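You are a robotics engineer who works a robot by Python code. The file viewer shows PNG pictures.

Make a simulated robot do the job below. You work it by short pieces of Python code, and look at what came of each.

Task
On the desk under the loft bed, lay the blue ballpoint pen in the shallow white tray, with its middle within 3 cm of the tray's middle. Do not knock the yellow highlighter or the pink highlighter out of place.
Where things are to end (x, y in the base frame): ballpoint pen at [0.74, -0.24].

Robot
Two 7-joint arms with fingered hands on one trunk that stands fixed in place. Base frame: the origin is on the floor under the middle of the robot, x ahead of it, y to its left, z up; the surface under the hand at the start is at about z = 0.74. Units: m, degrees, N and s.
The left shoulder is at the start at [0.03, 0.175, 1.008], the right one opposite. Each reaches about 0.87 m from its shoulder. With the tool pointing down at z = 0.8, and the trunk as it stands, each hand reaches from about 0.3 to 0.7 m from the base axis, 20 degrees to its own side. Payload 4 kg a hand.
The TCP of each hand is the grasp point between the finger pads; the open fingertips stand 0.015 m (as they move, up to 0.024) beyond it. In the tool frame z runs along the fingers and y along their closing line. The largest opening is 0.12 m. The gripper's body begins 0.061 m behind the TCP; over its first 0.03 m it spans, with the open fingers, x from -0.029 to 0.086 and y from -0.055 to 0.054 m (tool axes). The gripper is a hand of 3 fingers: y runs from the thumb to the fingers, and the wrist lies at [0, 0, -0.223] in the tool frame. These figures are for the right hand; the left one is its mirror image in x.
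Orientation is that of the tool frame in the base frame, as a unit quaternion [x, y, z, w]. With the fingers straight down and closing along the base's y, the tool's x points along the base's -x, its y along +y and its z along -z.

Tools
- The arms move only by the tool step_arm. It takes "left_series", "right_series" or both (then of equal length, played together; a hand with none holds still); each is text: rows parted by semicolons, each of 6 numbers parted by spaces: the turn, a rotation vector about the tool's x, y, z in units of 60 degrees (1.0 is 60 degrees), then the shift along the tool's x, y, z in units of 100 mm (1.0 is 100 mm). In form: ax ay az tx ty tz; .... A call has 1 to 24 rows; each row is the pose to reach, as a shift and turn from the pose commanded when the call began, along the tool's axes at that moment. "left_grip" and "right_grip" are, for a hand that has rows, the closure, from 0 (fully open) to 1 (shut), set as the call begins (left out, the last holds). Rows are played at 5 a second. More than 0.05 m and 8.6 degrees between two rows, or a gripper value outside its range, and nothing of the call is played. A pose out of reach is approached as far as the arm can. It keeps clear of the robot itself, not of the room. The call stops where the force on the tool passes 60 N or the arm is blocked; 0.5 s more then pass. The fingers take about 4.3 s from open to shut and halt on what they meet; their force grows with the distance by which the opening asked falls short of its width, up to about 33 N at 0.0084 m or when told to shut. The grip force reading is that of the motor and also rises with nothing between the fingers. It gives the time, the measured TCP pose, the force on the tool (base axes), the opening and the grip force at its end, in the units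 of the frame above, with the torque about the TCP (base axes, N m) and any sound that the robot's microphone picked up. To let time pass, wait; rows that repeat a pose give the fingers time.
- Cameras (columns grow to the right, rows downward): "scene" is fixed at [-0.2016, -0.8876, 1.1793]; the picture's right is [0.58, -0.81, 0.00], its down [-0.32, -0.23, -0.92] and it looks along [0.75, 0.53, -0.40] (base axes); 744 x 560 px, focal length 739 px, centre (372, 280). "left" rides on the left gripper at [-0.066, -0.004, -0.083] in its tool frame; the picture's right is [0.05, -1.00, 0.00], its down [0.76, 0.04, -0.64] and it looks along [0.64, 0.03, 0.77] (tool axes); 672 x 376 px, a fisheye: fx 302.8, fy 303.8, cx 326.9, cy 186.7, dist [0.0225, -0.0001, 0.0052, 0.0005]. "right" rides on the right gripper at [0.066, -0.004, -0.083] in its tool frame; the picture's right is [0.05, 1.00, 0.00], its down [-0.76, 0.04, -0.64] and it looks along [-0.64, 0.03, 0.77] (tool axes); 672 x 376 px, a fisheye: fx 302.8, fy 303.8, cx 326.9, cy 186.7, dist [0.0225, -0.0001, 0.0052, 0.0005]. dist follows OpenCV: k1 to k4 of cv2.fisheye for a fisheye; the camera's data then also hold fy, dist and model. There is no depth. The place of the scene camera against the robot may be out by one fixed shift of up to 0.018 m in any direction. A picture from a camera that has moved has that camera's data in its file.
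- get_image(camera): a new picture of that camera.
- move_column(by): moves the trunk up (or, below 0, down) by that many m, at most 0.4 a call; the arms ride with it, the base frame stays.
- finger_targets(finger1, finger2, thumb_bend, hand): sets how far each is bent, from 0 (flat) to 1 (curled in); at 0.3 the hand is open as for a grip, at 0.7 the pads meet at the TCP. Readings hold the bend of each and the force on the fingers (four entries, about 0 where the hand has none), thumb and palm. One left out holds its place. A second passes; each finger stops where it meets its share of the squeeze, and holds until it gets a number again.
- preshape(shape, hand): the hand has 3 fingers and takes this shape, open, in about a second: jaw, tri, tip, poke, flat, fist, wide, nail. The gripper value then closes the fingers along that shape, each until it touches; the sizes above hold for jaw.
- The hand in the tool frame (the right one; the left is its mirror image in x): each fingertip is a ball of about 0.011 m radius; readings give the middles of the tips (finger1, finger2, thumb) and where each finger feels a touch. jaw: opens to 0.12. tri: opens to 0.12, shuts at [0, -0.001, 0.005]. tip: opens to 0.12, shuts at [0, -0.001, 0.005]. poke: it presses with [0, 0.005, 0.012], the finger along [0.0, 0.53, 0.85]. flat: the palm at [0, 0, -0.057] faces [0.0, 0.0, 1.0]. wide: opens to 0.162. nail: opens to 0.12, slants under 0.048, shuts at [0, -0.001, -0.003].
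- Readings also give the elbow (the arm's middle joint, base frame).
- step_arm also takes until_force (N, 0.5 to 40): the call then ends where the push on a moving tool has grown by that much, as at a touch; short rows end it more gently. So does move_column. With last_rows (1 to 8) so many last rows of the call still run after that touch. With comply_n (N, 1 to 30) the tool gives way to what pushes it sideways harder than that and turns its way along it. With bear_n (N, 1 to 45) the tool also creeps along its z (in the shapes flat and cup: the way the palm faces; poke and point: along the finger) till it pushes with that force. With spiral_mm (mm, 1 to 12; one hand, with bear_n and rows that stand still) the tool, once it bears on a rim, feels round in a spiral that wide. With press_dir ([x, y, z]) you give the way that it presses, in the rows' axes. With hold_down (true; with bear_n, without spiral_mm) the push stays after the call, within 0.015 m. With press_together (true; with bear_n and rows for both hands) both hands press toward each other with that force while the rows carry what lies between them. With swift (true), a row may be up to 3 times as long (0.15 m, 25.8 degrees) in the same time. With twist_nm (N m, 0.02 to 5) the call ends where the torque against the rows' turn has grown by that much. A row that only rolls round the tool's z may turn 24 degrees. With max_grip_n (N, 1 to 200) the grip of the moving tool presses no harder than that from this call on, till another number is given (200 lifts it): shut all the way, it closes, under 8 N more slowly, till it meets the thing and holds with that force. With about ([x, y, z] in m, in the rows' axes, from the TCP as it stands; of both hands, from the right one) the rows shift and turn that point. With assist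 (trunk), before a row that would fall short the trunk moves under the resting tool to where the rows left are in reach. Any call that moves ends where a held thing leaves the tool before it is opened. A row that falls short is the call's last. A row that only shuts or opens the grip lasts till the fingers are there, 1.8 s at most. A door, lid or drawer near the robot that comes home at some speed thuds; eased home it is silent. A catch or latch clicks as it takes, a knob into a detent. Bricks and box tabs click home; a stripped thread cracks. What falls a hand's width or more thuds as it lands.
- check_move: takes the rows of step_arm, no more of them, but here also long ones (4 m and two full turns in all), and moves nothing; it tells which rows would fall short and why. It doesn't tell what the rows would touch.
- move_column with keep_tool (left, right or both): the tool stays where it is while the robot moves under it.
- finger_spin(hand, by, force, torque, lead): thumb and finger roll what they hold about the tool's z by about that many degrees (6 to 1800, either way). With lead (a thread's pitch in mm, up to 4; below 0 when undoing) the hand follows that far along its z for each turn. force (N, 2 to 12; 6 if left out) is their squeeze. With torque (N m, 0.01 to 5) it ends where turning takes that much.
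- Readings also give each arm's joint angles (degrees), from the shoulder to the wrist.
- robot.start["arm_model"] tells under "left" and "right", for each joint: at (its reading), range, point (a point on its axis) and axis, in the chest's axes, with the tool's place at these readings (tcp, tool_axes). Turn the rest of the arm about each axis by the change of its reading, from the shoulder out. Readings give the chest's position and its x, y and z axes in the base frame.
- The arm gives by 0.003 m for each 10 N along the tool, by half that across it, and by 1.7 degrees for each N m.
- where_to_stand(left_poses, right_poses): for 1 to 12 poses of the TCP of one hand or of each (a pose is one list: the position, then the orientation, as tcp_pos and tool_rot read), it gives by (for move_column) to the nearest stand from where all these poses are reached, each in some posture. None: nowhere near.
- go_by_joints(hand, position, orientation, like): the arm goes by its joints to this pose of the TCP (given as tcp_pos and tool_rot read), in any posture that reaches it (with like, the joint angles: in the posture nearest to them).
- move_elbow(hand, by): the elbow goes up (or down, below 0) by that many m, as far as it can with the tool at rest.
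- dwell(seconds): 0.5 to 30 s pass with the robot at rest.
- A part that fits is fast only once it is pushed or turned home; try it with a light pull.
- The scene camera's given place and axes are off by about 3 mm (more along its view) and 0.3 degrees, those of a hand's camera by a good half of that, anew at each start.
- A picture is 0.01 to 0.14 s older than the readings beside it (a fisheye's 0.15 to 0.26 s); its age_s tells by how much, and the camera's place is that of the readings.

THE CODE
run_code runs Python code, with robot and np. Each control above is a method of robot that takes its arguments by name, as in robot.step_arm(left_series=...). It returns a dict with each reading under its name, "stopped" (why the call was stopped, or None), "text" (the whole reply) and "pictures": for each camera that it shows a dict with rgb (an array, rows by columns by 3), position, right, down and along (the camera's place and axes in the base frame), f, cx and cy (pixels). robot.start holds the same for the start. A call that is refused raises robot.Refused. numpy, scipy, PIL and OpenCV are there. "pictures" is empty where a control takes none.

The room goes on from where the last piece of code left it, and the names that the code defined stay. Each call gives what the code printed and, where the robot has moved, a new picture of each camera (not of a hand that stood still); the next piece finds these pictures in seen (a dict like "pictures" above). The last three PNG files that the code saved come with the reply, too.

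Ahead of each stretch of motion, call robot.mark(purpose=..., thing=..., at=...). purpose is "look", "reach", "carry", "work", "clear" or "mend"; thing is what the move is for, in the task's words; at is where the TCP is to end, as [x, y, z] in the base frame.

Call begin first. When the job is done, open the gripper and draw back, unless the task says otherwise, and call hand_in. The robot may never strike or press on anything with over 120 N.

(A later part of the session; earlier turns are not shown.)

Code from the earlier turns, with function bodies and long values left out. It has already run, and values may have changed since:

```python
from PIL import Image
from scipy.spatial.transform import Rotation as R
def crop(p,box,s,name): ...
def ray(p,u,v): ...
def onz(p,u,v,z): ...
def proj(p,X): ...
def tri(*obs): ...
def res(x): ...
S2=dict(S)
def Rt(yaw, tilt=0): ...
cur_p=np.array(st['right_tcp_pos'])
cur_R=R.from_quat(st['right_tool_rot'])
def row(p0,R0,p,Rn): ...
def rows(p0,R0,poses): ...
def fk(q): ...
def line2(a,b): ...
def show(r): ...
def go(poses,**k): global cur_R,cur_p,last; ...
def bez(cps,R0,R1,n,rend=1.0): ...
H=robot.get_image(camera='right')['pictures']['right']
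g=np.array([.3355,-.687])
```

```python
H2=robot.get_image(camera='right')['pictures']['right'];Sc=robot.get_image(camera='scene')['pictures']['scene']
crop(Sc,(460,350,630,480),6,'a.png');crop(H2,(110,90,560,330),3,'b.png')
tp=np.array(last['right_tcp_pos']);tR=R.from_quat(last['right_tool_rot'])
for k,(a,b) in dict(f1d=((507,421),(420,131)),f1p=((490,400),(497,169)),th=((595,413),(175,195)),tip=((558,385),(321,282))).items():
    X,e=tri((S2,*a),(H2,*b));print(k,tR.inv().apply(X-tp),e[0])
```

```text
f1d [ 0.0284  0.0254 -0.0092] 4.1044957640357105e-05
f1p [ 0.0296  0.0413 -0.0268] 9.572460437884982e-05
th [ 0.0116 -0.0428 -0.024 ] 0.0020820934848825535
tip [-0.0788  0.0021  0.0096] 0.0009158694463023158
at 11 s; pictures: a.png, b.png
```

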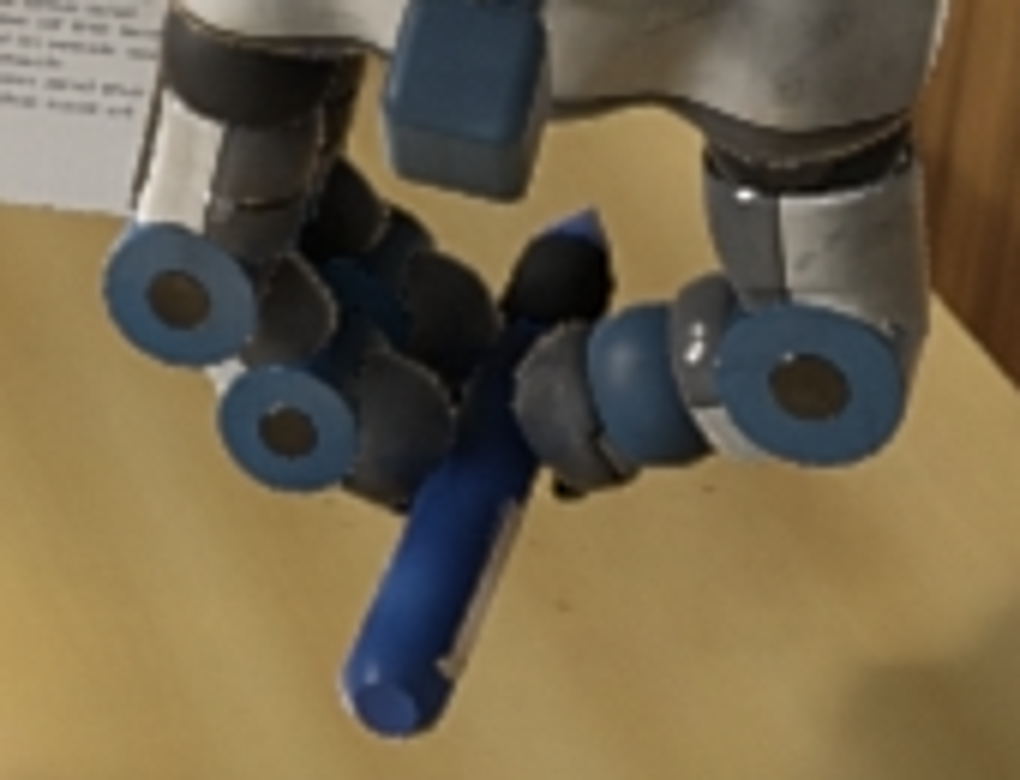

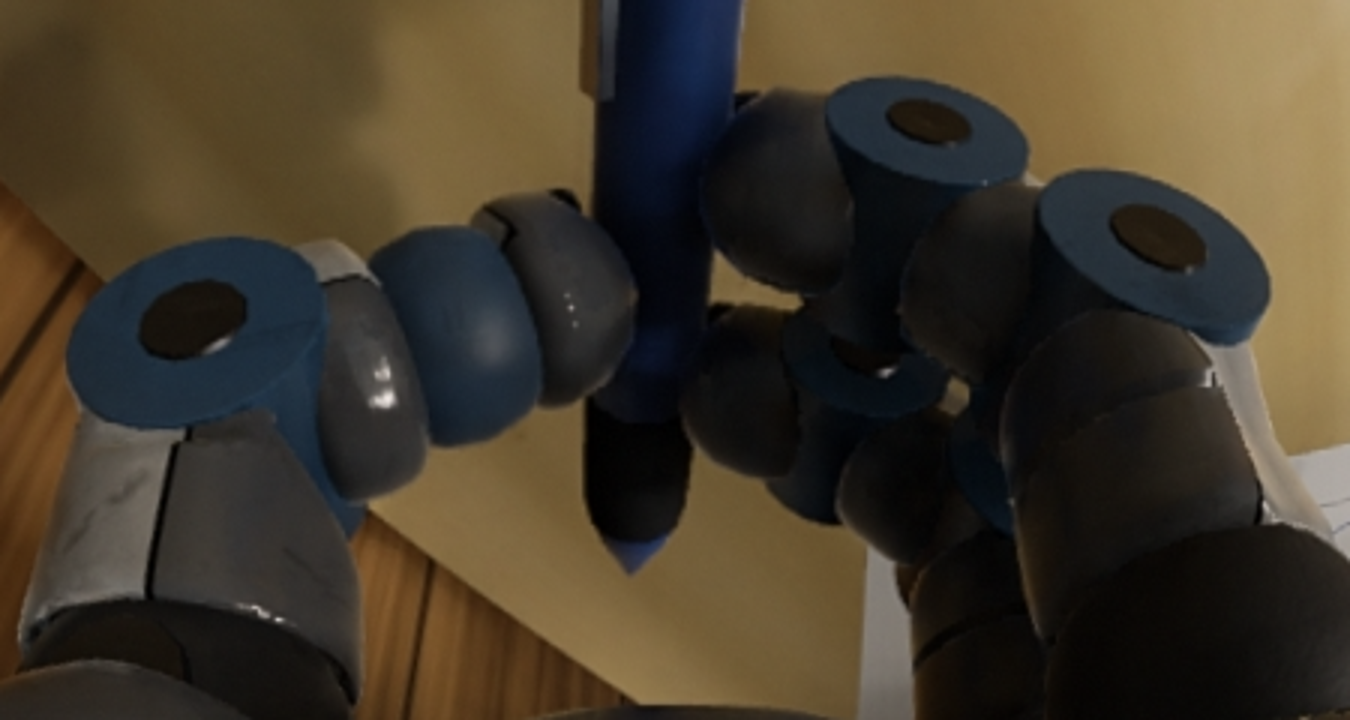

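```python
ps=bez([cur_p,[.37,-.63,.86],[.66,-.29,.87],[.732,-.237,.805]],cur_R,Rt(75,19),22)
c=robot.check_move(right_series=rows(cur_p,cur_R,ps))['text'];print(c)
if c.startswith('every row'):
    robot.mark(purpose='carry',thing='blue ballpoint pen',at=[0.738,-0.238,0.758])
    r=go(ps)
```

```text
every row is in reach
right fingertips at the last pose, as now bent (base frame): [[0.715, -0.248, 0.802], [0.724, -0.22, 0.802], [0.745, -0.241, 0.813]]
Traceback (most recent call last):
  File "code12", line 6, in <module>
    r=go(ps)
  File "code6", line 7, in go
    last=robot.step_arm(right_series=rows(cur_p,cur_R,poses),**k)
Refused: row 10 steps farther than a row can; nothing moved
at 11 s; pictures: scene
```

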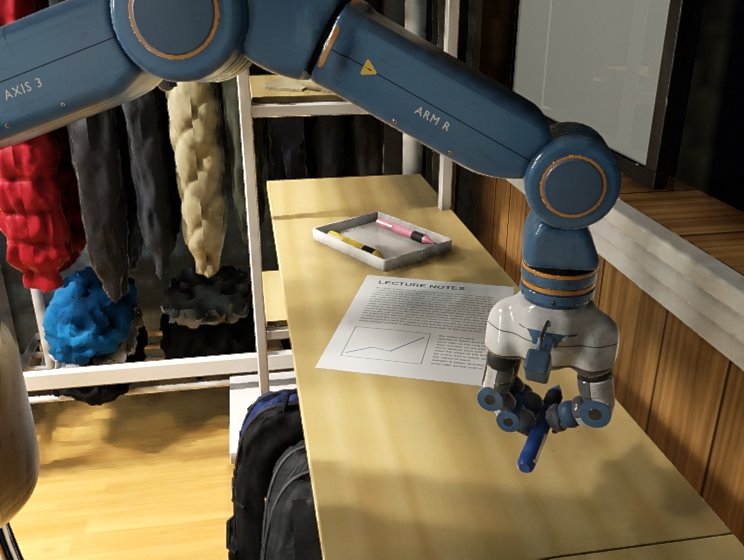

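```python
ps=bez([cur_p,[.44,-.55,.85],[.62,-.36,.86],[.732,-.237,.805]],cur_R,Rt(75,19),24)
print(np.linalg.norm(np.diff([p for p,_ in ps],axis=0),axis=1).max())
c=robot.check_move(right_series=rows(cur_p,cur_R,ps))['text'];print(c)
if c.startswith('every row'):
    r=go(ps)
```

```text
0.04033153361014866
every row is in reach
right fingertips at the last pose, as now bent (base frame): [[0.715, -0.248, 0.802], [0.724, -0.22, 0.802], [0.745, -0.241, 0.813]]
time_s: 13.1
right_tcp_pos: [0.405, -0.6026, 0.8247]
right_tool_rot: [-0.204, 0.978, -0.028, 0.02]
right_wrist_force: [0.4, 0.3, 0.3]
right_wrist_torque: [-0.01, 0.01, 0.02]
right_gripper_width: 0.0001
right_finger_force: 5.0
right_shape: nail
right_bend: [0.78, 0.78, 0.66]
right_finger forces: [0.0, 0.0, 0.0, 0.0, 0.0, 0.0]
right_fingertips: [[0.015, 0.0075, -0.0002], [-0.0143, 0.0082, -0.0015], [0.0003, -0.0103, -0.0054]]
right_joint angles: [31.5, 37.5, -24.3, 74.1, 2.5, 51.5, -163.9]
right_elbow: [0.2149, -0.3827, 1.1893]
right joints allow a turn about the tool's z of: [360.0, -30.0]
trunk travel left (down, up): [-0.069, 0.471]
chest position: [0.0007, 0.0002, 1.007]
chest axes: [[1.0, 0.0, -0.0001], [0.0, 1.0, 0.0001], [0.0001, -0.0001, 1.0]]
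stopped in row 7 (right hand): the held thing left the tool; the commanded pose is now the measured one
at 13 s; pictures: scene, right
```

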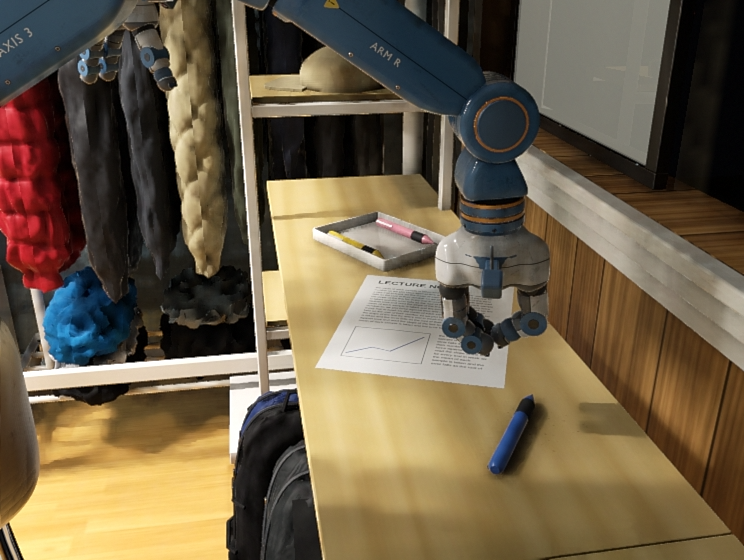

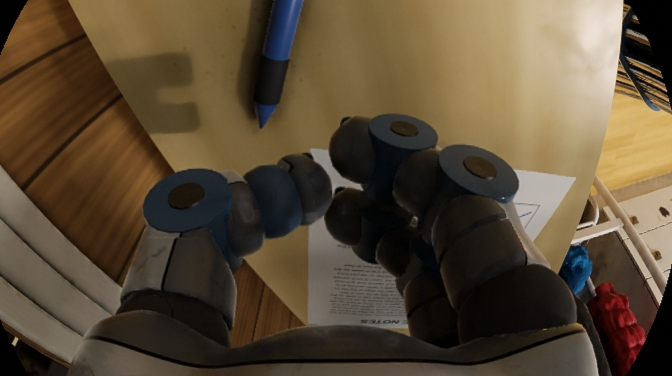

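```python
H3=robot.get_image(camera='right')['pictures']['right'];Sc=robot.get_image(camera='scene')['pictures']['scene']
crop(Sc,(460,380,560,490),8,'a.png');crop(H3,(220,0,340,140),6,'b.png')
im=H3['rgb'].astype(int)
for v in (3,20,40,55):
    m=np.where(im[v,240:330,2]>im[v,240:330,0]+5)[0]+240
    a,b=onz(H3,m[0],v+.5,.7475),onz(H3,m[-1]+1,v+.5,.7475);print(v,(a+b)/2,np.linalg.norm(a-b))
print(onz(H3,261.5,128.5,.7475),tri((H3,261.5,128.5),(S2,532,394.5)))
print(onz(S2,495,470,.749),onz(S2,532,394.5,.749))
```

```text
3 [ 0.372  -0.6455  0.7475] 0.01465198487813277
20 [ 0.3809 -0.6435  0.7475] 0.013461253772109312
40 [ 0.392  -0.6417  0.7475] 0.013912412557907783
55 [ 0.4006 -0.6402  0.7475] 0.014841004419432953
[ 0.448  -0.6316  0.7475] (array([ 0.4472, -0.6322,  0.7498]), [np.float64(0.0008976088480763512), np.float64(0.0008976088480762415)])
[ 0.3111 -0.6584  0.749 ] [ 0.4494 -0.6322  0.749 ]
at 13 s; pictures: a.png, b.png
```

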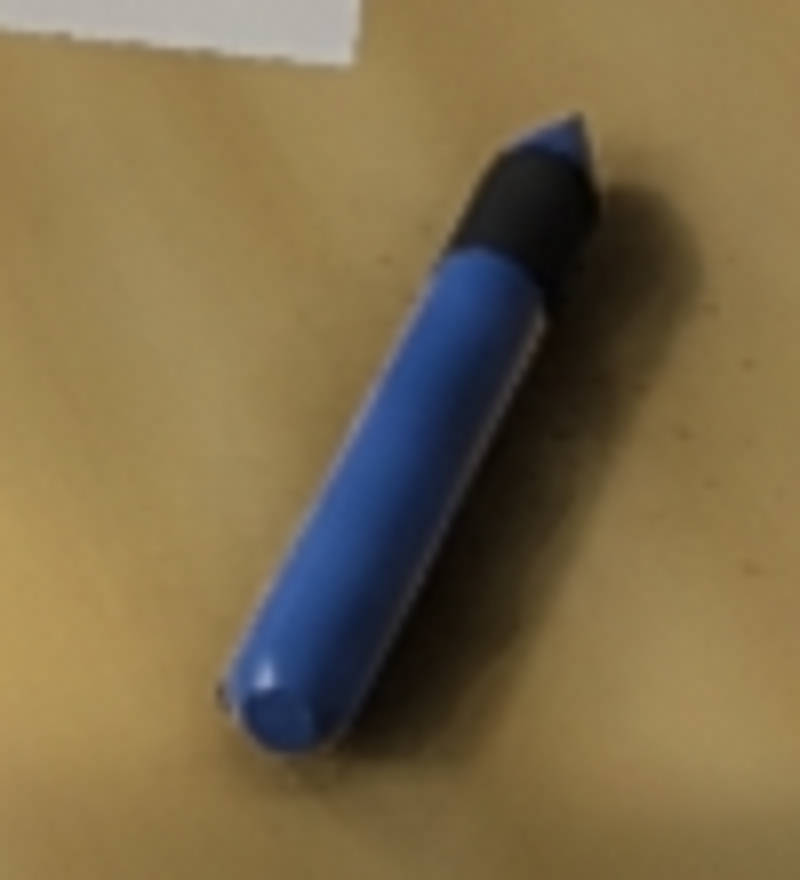

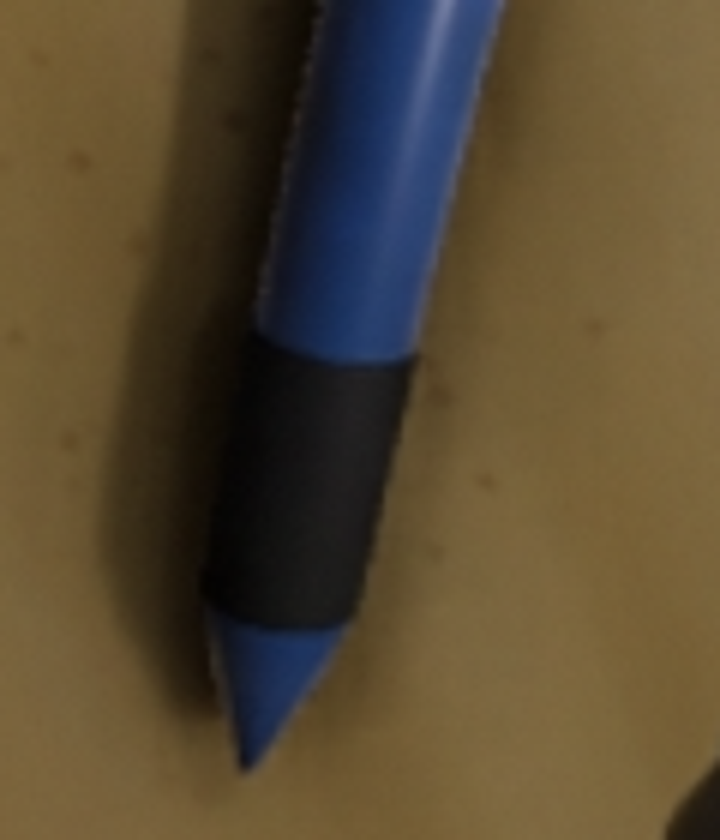

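```python
robot.mark(purpose='mend',thing='blue ballpoint pen',at=[0.378,-0.645,0.758])
r=robot.preshape(shape='jaw',hand='right');print(r['right_fingertips'],r['right_gripper_width'])
r=go(bez([cur_p,[.380,-.642,.82],[.378,-.645,.785]],cur_R,Rt(10.5,-7),14),right_grip=0.78,max_grip_n=200)
```

```text
[[0.0148, 0.0632, 0.0077], [-0.0155, 0.0633, 0.0088], [0.0001, -0.067, 0.0057]] 0.1201
time_s: 17.2
right_tcp_pos: [0.3791, -0.6453, 0.7842]
right_tool_rot: [-0.09, 0.994, 0.061, -0.006]
right_wrist_force: [-0.5, -0.1, 0.6]
right_wrist_torque: [-0.02, -0.02, -0.03]
right_gripper_width: 0.0254
right_finger_force: 0.0
right_shape: jaw
right_bend: [0.61, 0.61, 0.62]
right_finger forces: [0.0, 0.1, 0.1, 0.0, 0.1, 0.1]
right_fingertips: [[0.0145, 0.0241, 0.0051], [-0.015, 0.0237, 0.0056], [-0.0001, -0.025, 0.0044]]
right_joint angles: [43.5, 51.0, -22.4, 50.7, 9.4, 70.2, -158.9]
right_elbow: [0.2238, -0.4263, 1.1123]
right joints allow a turn about the tool's z of: [350.0, -20.0]
trunk travel left (down, up): [-0.069, 0.471]
chest position: [0.001, 0.0002, 1.007]
chest axes: [[1.0, 0.0, -0.0005], [0.0, 1.0, 0.0001], [0.0005, -0.0001, 1.0]]
at 17 s; pictures: scene, right
```

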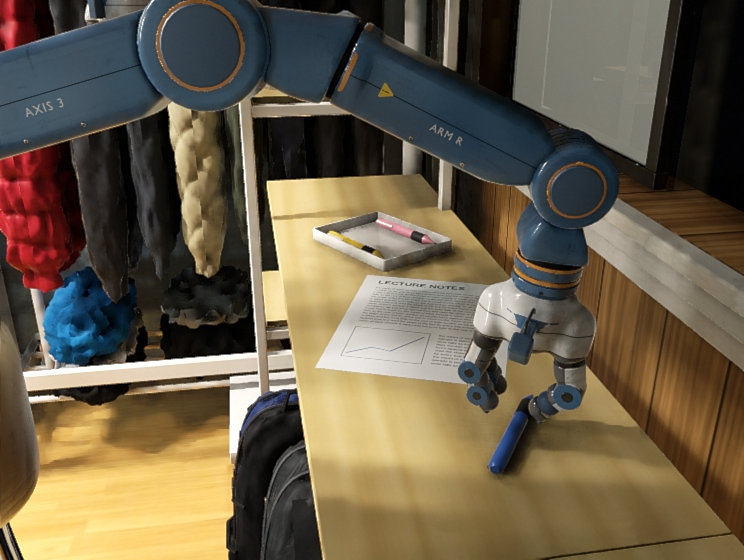

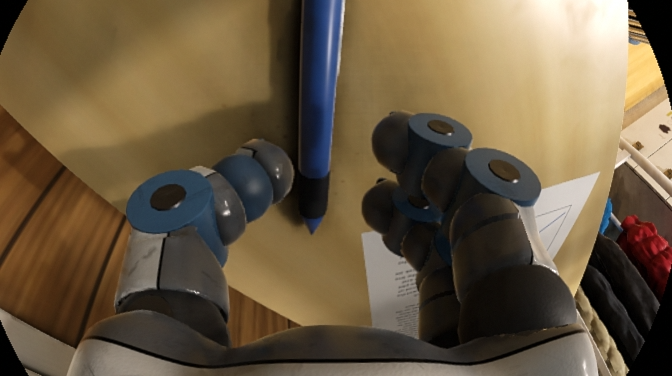

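```python
H4=robot.get_image(camera='right')['pictures']['right'];Sc=robot.get_image(camera='scene')['pictures']['scene']
def cropg(p,box,s,name,g=.6):
    im=Image.fromarray((255*(p['rgb']/255.)**g).astype(np.uint8)).crop(box); im.resize((im.width*s,im.height*s),Image.BICUBIC).save(name)
cropg(Sc,(450,340,600,440),8,'a.png');cropg(H4,(190,90,480,270),4,'b.png');cropg(H,(190,90,480,270),4,'c.png')
im=H4['rgb'].astype(int)
for v in (5,40,80,120,160):
    m=np.where(im[v,295:360,2]>im[v,295:360,0]+5)[0]+295
    a,b=onz(H4,m[0],v+.5,.7475),onz(H4,m[-1]+1,v+.5,.7475);print(v,(a+b)/2,np.linalg.norm(a-b))
print(onz(H4,312,236,.7475))
tp=np.array(last['right_tcp_pos']);tR=R.from_quat(last['right_tool_rot'])
for k,(a,b) in dict(f1d=((477,396),(441,127)),f1p=((469,372),(504,170)),th=((567,398),(168,196))).items():
    X,e=tri((S2,*a),(H4,*b));print(k,tR.inv().apply(X-tp),e[0])
```

```text
5 [ 0.3251 -0.6535  0.7475] 0.013960674182863226
40 [ 0.3389 -0.6513  0.7475] 0.014152665689013237
80 [ 0.3557 -0.648   0.7475] 0.013758050078132031
120 [ 0.3743 -0.6449  0.7475] 0.013433414444167076
160 [ 0.3957 -0.6406  0.7475] 0.012719850367370987
[ 0.4505 -0.6319  0.7475]
f1d [ 0.0282  0.0334 -0.0072] 8.740218255076895e-05
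f1p [ 0.0289  0.0449 -0.0293] 0.0008192860847514664
th [ 0.0127 -0.0448 -0.0266] 0.0007483637818841016
at 17 s; pictures: a.png, b.png, c.png
```

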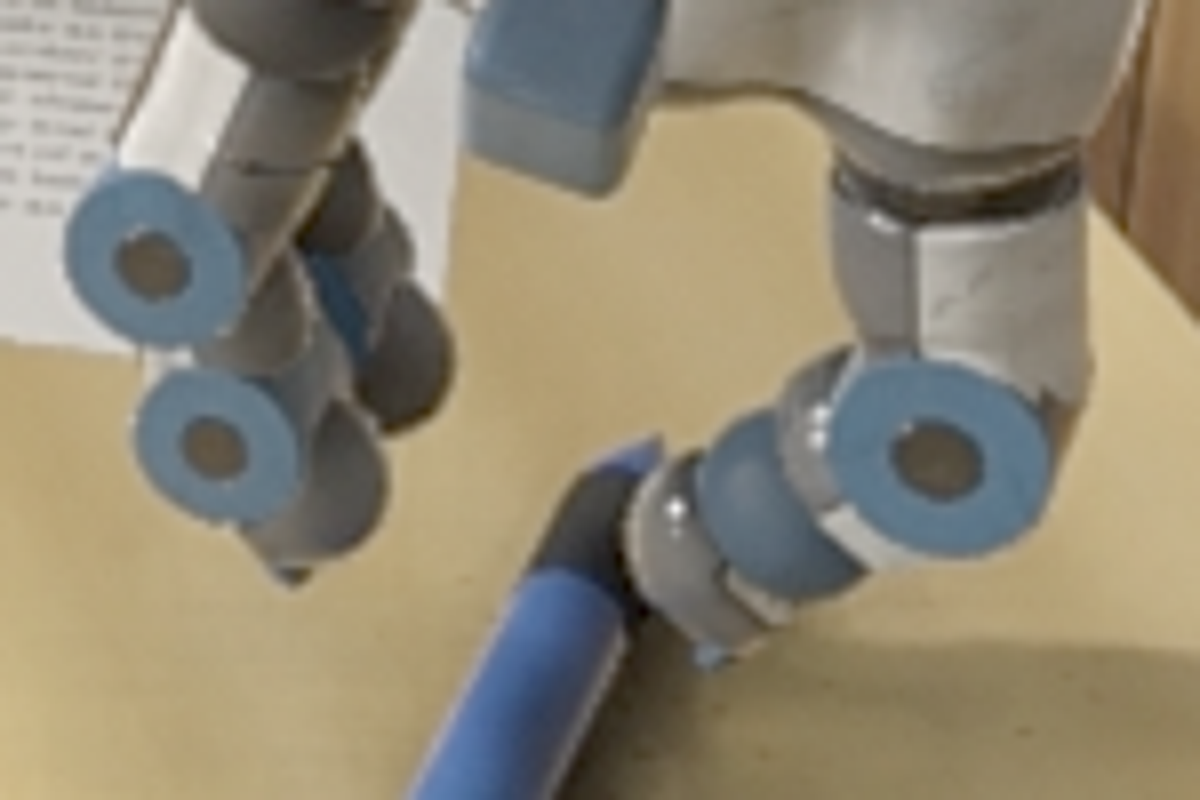

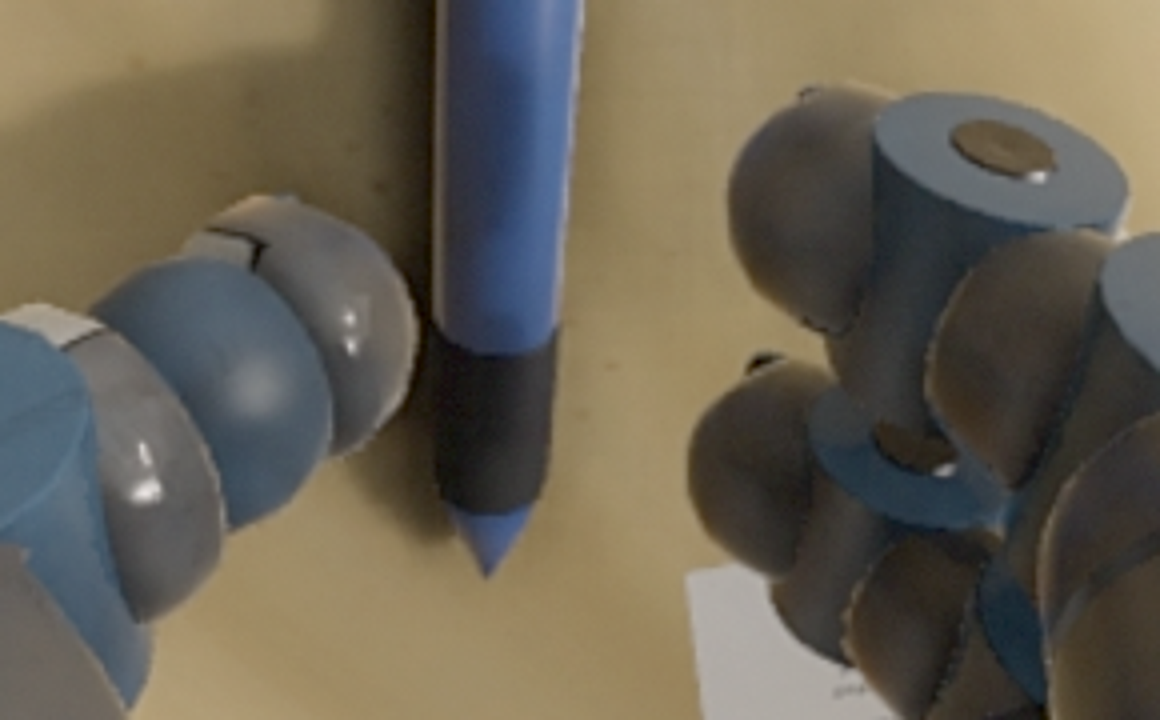

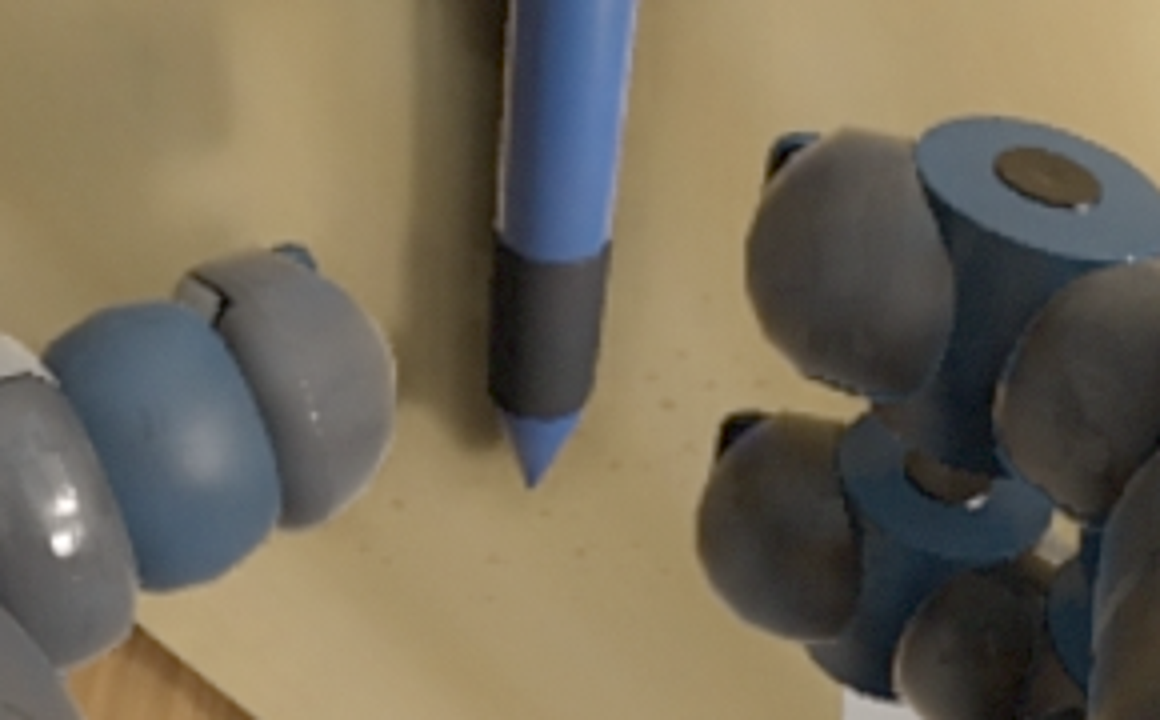

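```python
g=np.array([.378,-.6435])
r=go([([*g,z],Rt(10.3,t)) for z,t in ((.777,-4),(.769,-1.5),(.763,-.5),(.760,-.5),(.758,-.5),(.756,-.5),(.7545,-.5))],until_force=4)
```

```text
time_s: 19.5
right_tcp_pos: [0.3778, -0.6427, 0.7585]
right_tool_rot: [-0.09, 0.996, 0.005, -0.001]
right_wrist_force: [-0.5, -0.4, 1.1]
right_wrist_torque: [0.0, 0.02, -0.02]
right_gripper_width: 0.0263
right_finger_force: 0.1
right_shape: jaw
right_bend: [0.61, 0.61, 0.61]
right_finger forces: [0.1, 0.0, 0.1, 0.1, 0.9, 0.0]
right_fingertips: [[0.0145, 0.0241, 0.0051], [-0.015, 0.0237, 0.0056], [0.0, -0.0248, 0.0021]]
right_touch: [-, -, [-0.0002, -0.0252, 0.0174]]
right_joint angles: [40.6, 48.8, -23.6, 61.9, 7.4, 55.7, -157.7]
right_elbow: [0.2292, -0.4178, 1.1255]
right joints allow a turn about the tool's z of: [350.0, -30.0]
trunk travel left (down, up): [-0.069, 0.471]
chest position: [0.0008, 0.0003, 1.007]
chest axes: [[1.0, 0.0, -0.0003], [0.0, 1.0, 0.0], [0.0003, 0.0, 1.0]]
stopped in row 7 (right hand): the force on the tool changed by as much as was asked; the commanded pose now lies on the row's line, as far along as the tool got
at 20 s; pictures: scene, right
```

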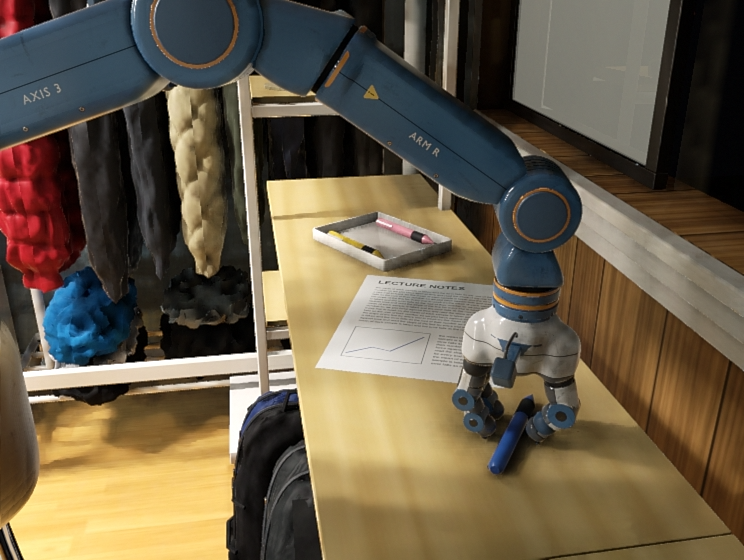

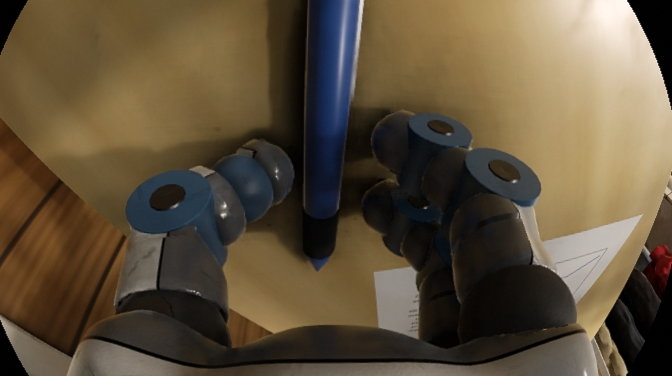

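```python
r=go([(cur_p,cur_R)]*3,right_grip=1.0,max_grip_n=2.5,bear_n=2)
H5=robot.get_image(camera='right')['pictures']['right'];cropg(H5,(190,70,480,290),4,'b.png')
```

```text
time_s: 21.1
right_tcp_pos: [0.3778, -0.6434, 0.7596]
right_tool_rot: [-0.09, 0.996, 0.005, -0.001]
right_wrist_force: [-0.2, -1.0, -0.1]
right_mean force: [-0.15, 0.77, 3.27]
right_wrist_torque: [-0.01, 0.01, 0.01]
right_gripper_width: 0.0058
right_finger_force: 2.7
right_shape: jaw
right_bend: [0.73, 0.73, 0.67]
right_finger forces: [1.0, 1.0, 0.0, 0.0, 2.2, 0.0]
right_fingertips: [[0.0141, 0.0121, 0.0056], [-0.0152, 0.0128, 0.0056], [0.0001, -0.0156, 0.0044]]
right_touch: [[0.0146, 0.0039, 0.0096], [-0.0147, 0.0042, 0.0093], [0.0001, -0.0085, 0.009]]
right_joint angles: [40.5, 48.5, -23.6, 62.0, 7.4, 55.9, -157.7]
right_elbow: [0.2274, -0.4161, 1.129]
right joints allow a turn about the tool's z of: [350.0, -30.0]
trunk travel left (down, up): [-0.069, 0.471]
chest position: [0.0008, 0.0003, 1.0069]
chest axes: [[1.0, 0.0, -0.0003], [0.0, 1.0, 0.0], [0.0003, 0.0, 1.0]]
at 21 s; pictures: scene, right, b.png
```

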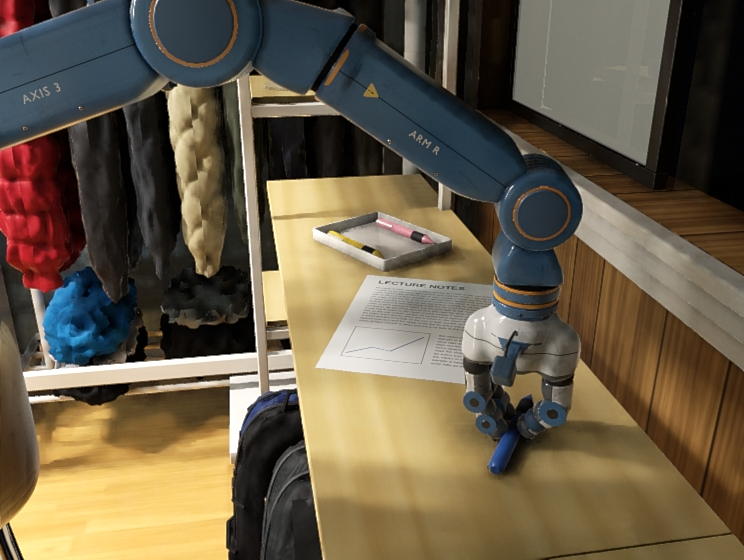

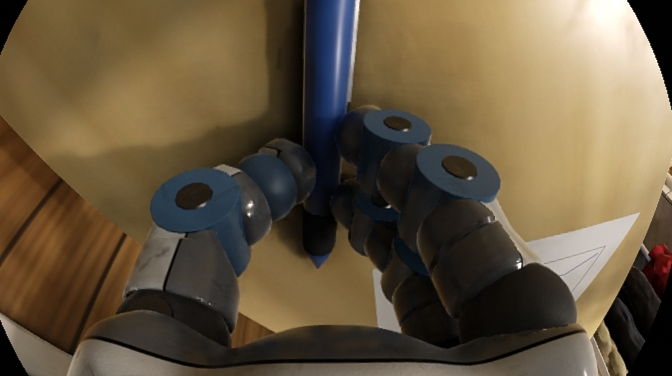

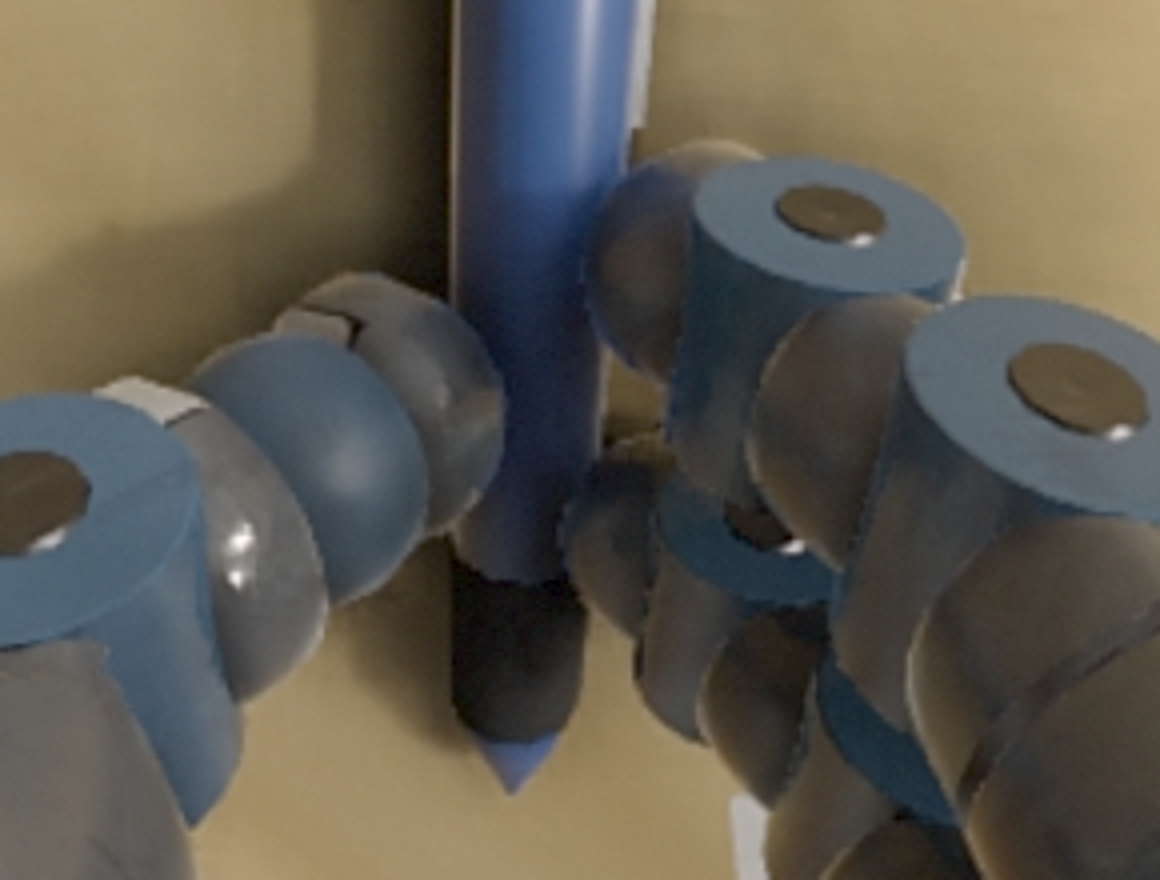

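```python
robot.mark(purpose='mend',thing='blue ballpoint pen',at=[0.376,-0.630,0.753])
r=robot.finger_targets(thumb_bend=0.53,hand='right');print(r['right_fingertips'],r['right_bend'])
ey=Rt(10.3).apply([0,1,0]);ex=-Rt(10.3).apply([1,0,0])
r=go(bez([cur_p,cur_p+ey*.008+[0,0,.007],cur_p+ey*.018+[0,0,.010]],cur_R,Rt(10.3,14),5))
r=robot.finger_targets(finger1=0.78,finger2=0.78,hand='right');last=r;show(r)
H6=robot.get_image(camera='right')['pictures']['right'];Sc=robot.get_image(camera='scene')['pictures']['scene']
cropg(Sc,(430,370,590,490),7,'a.png');cropg(H6,(130,70,480,290),3,'b.png')
```

```text
[[0.0153, 0.0116, 0.0047], [-0.0152, 0.0118, 0.0041], [-0.0003, -0.0194, 0.0031]] [0.73, 0.73, 0.65]
time_s: 23.8
right_tcp_pos: [0.3752, -0.6261, 0.7692]
right_tool_rot: [-0.089, 0.988, -0.123, 0.012]
right_wrist_force: [0.0, -0.5, -0.9]
right_wrist_torque: [-0.02, -0.01, 0.01]
right_gripper_width: 0.0237
right_finger_force: 0.1
right_shape: fingers
right_bend: [0.72, 0.72, 0.63]
right_finger forces: [0.0, 0.0, 0.0, 0.0, 0.2, 0.1]
right_fingertips: [[0.0148, 0.0125, 0.0063], [-0.0157, 0.0129, 0.0064], [-0.0002, -0.0221, 0.0044]]
right_joint angles: [27.9, 40.0, -31.9, 85.6, -0.1, 30.6, -149.0]
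right_elbow: [0.2313, -0.3776, 1.187]
right joints allow a turn about the tool's z of: [360.0, -60.0]
trunk travel left (down, up): [-0.069, 0.471]
chest position: [0.0008, 0.0002, 1.007]
chest axes: [[1.0, 0.0, -0.0003], [0.0, 1.0, 0.0001], [0.0003, -0.0001, 1.0]]
time_s: 25.1
right_tcp_pos: [0.3753, -0.626, 0.7691]
right_tool_rot: [-0.089, 0.988, -0.123, 0.012]
right_wrist_force: [0.1, 0.1, -0.2]
right_mean force: [-0.15, -0.03, -0.27]
right_wrist_torque: [0.0, 0.01, -0.01]
right_gripper_width: 0.0246
right_finger_force: 0.1
right_shape: fingers
right_bend: [0.73, 0.73, 0.61]
right_finger forces: [0.0, 0.1, 0.0, 0.0, 0.0, 0.1]
right_fingertips: [[0.0154, 0.0099, 0.0055], [-0.0149, 0.0102, 0.0064], [-0.0003, -0.0259, 0.003]]
right_joint angles: [27.9, 40.0, -31.8, 85.5, 0.0, 30.7, -149.0]
right_elbow: [0.2313, -0.3776, 1.187]
trunk travel left (down, up): [-0.069, 0.471]
chest position: [0.0009, 0.0002, 1.007]
chest axes: [[1.0, 0.0, -0.0004], [0.0, 1.0, 0.0001], [0.0004, -0.0001, 1.0]]
at 25 s; pictures: scene, right, a.png, b.png
```

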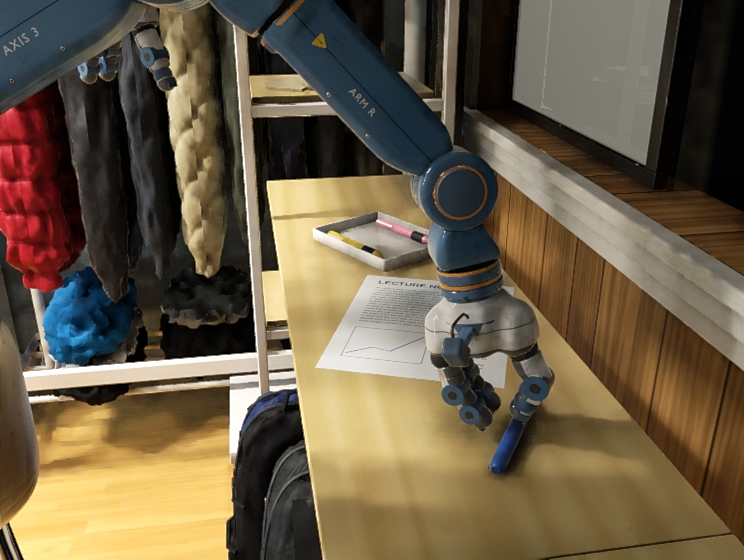

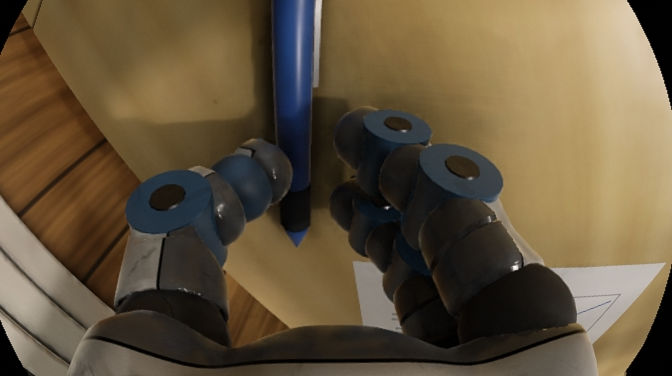

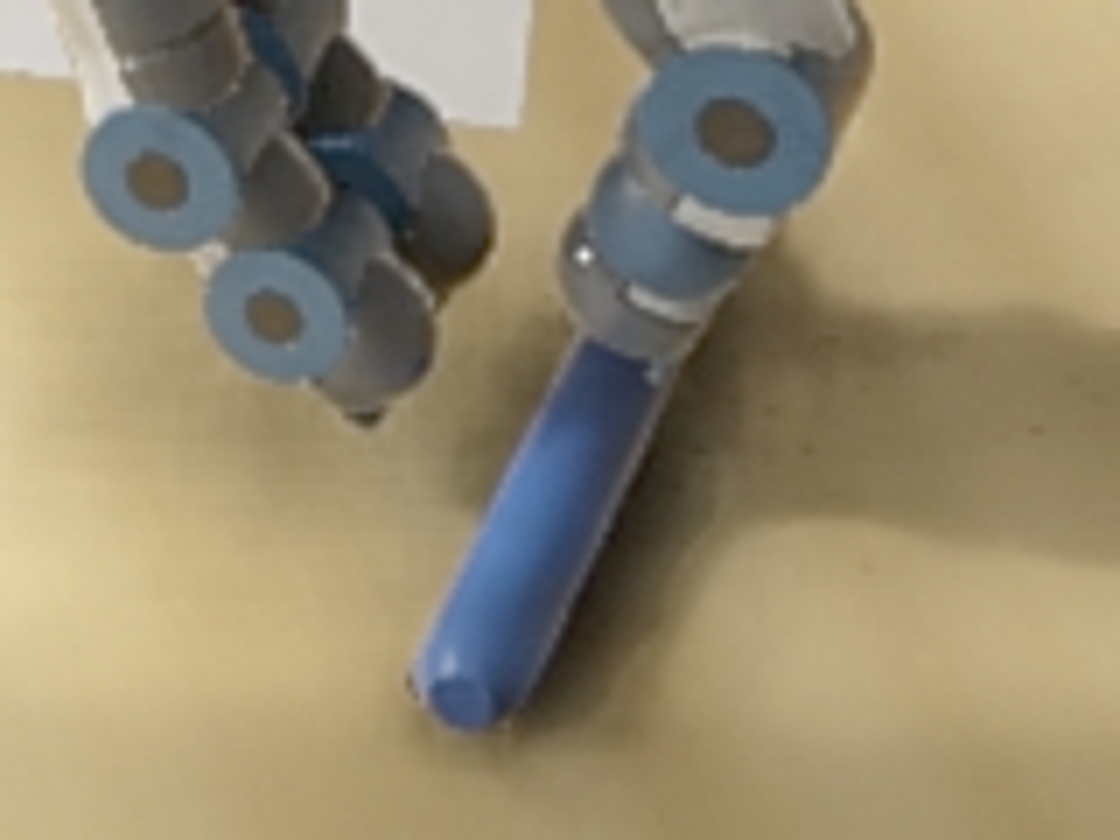

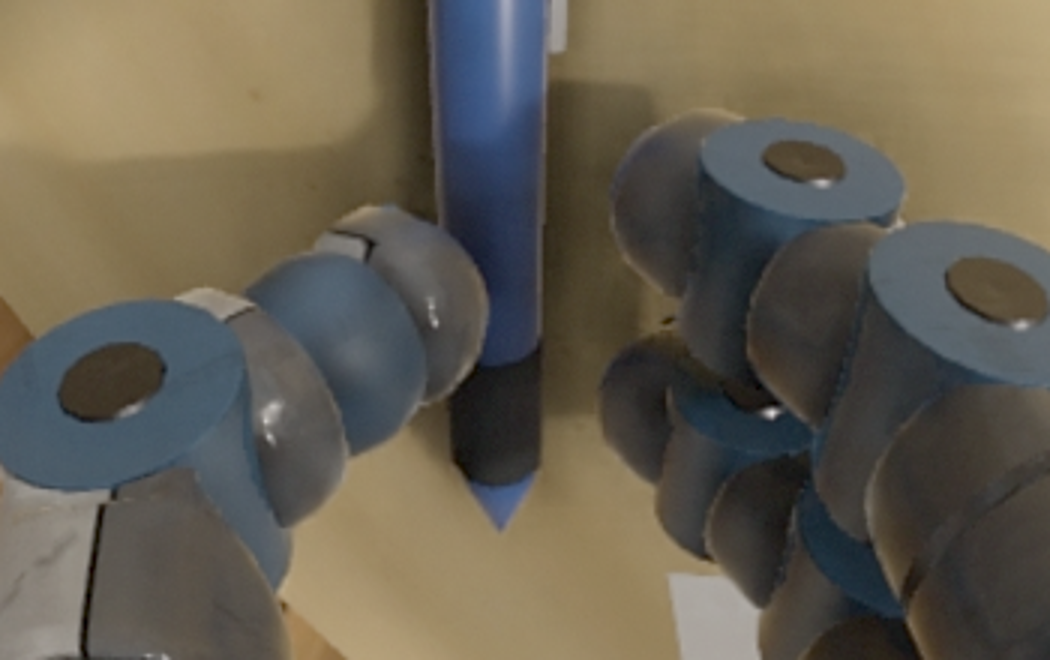

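```python
r=robot.step_arm(right_series='0 0 0 0 0 0',max_grip_n=200);print(r['right_fingertips'],r['right_bend'],r['right_shape'])
r=robot.finger_targets(finger1=0.80,finger2=0.80,thumb_bend=0.52,hand='right');last=r;show(r)
H6=robot.get_image(camera='right')['pictures']['right'];Sc=robot.get_image(camera='scene')['pictures']['scene']
cropg(Sc,(430,370,590,490),7,'a.png');cropg(H6,(130,70,480,290),3,'b.png')
```

```text
[[0.0153, 0.0008, 0.0033], [-0.015, 0.0008, 0.0033], [0.0005, -0.0353, 0.0034]] [0.77, 0.77, 0.54] fingers
time_s: 26.5
right_tcp_pos: [0.3753, -0.626, 0.7691]
right_tool_rot: [-0.089, 0.988, -0.123, 0.012]
right_wrist_force: [0.0, -0.9, 1.3]
right_mean force: [-0.12, -0.22, 0.02]
right_wrist_torque: [0.01, -0.01, 0.0]
right_gripper_width: 0.0242
right_finger_force: 0.2
right_shape: fingers
right_bend: [0.8, 0.8, 0.52]
right_finger forces: [0.0, 0.1, 0.1, 0.0, 0.1, 0.1]
right_fingertips: [[0.0149, -0.0045, -0.0006], [-0.0148, -0.0041, -0.0002], [0.0003, -0.0386, 0.0035]]
right_joint angles: [27.9, 40.0, -31.8, 85.5, 0.0, 30.7, -149.0]
right_elbow: [0.2313, -0.3776, 1.187]
trunk travel left (down, up): [-0.069, 0.471]
chest position: [0.0009, 0.0002, 1.007]
chest axes: [[1.0, 0.0, -0.0004], [0.0, 1.0, 0.0001], [0.0004, -0.0001, 1.0]]
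at 27 s; pictures: scene, a.png, b.png
```

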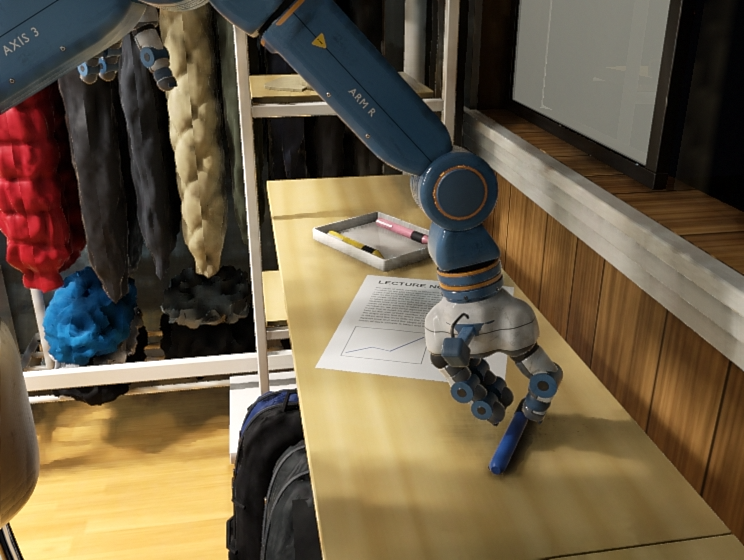

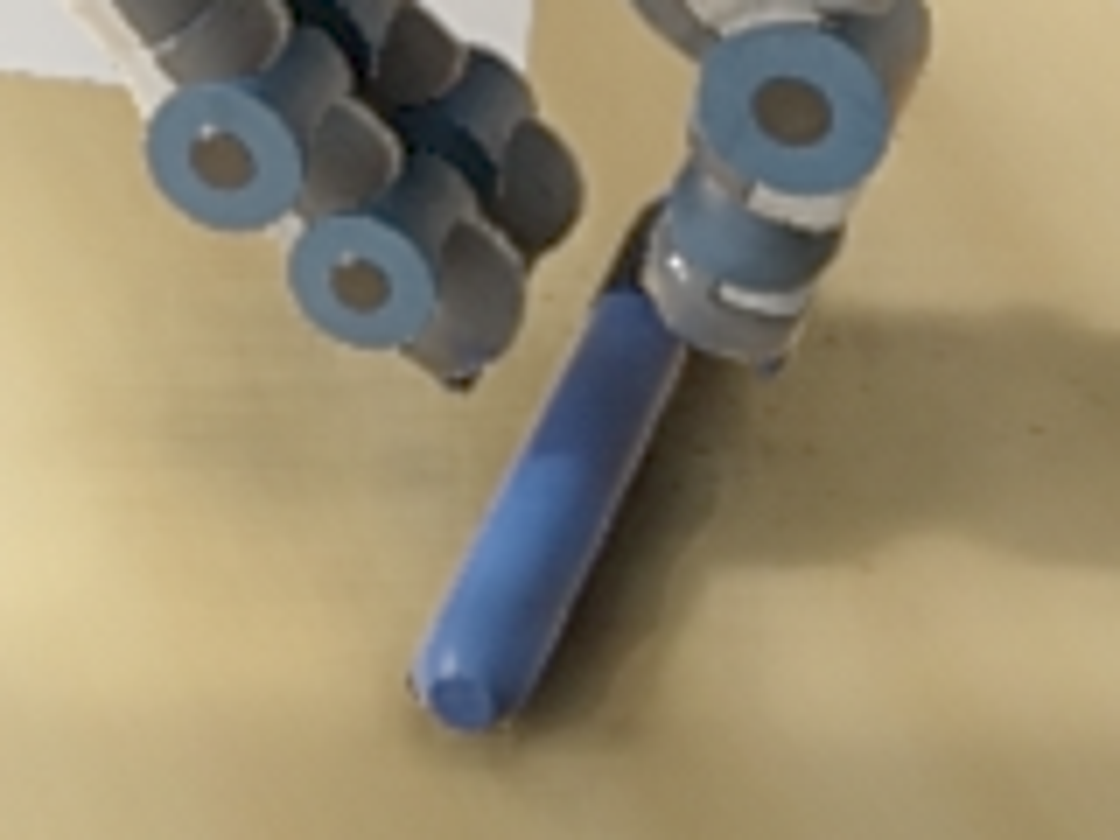

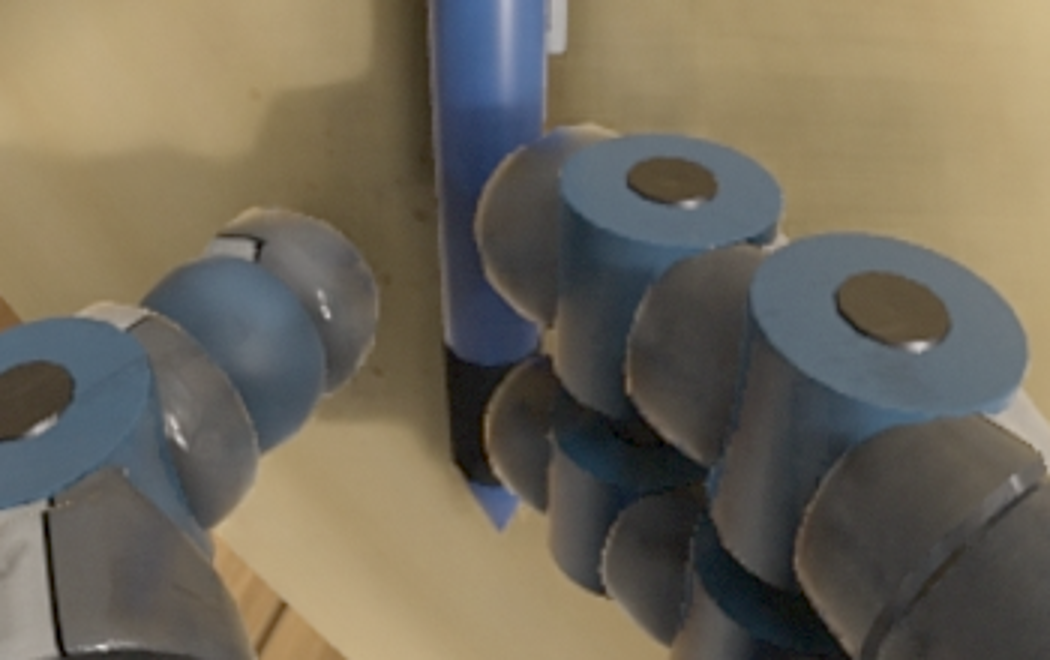

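```python
tp=np.array(last['right_tcp_pos']);tR=R.from_quat(last['right_tool_rot'])
def inplane(p,u,v,x):
    o,d=ray(p,u,v);o=tR.inv().apply(o-tp);d=tR.inv().apply(d);return o+d*(x-o[0])/d[0]
print('d',inplane(H6,130+672/3,70+183/3,.0283),'p',inplane(H6,130+893/3,70+311/3,.029),'th',inplane(H6,130+22/3,70+402/3,.0127))
r=robot.finger_targets(finger1=0.855,finger2=0.855,thumb_bend=0.41,hand='right');last=r;show(r)
H7=robot.get_image(camera='right')['pictures']['right'];Sc=robot.get_image(camera='scene')['pictures']['scene']
cropg(Sc,(430,360,590,480),7,'a.png');cropg(H7,(80,70,430,290),3,'b.png')
```

```text
d [ 0.0283  0.0066 -0.0159] p [ 0.029   0.0214 -0.0337] th [ 0.0127 -0.0521 -0.0307]
time_s: 27.4
right_tcp_pos: [0.3753, -0.626, 0.7691]
right_tool_rot: [-0.089, 0.988, -0.123, 0.012]
right_wrist_force: [-0.5, 0.7, -0.1]
right_mean force: [-0.14, 0.21, -0.05]
right_wrist_torque: [0.01, -0.01, 0.0]
right_gripper_width: 0.0341
right_finger_force: 0.0
right_shape: fingers
right_bend: [0.85, 0.85, 0.41]
right_finger forces: [0.0, 0.1, 0.1, 0.0, 0.0, 0.1]
right_fingertips: [[0.0151, -0.0101, -0.0049], [-0.015, -0.0077, -0.0056], [-0.0002, -0.0551, 0.0034]]
right_joint angles: [27.9, 40.0, -31.8, 85.5, 0.0, 30.7, -149.0]
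right_elbow: [0.2313, -0.3776, 1.187]
trunk travel left (down, up): [-0.069, 0.471]
chest position: [0.0009, 0.0002, 1.007]
chest axes: [[1.0, 0.0, -0.0004], [0.0, 1.0, 0.0001], [0.0004, -0.0001, 1.0]]
at 27 s; pictures: scene, right, a.png, b.png
```

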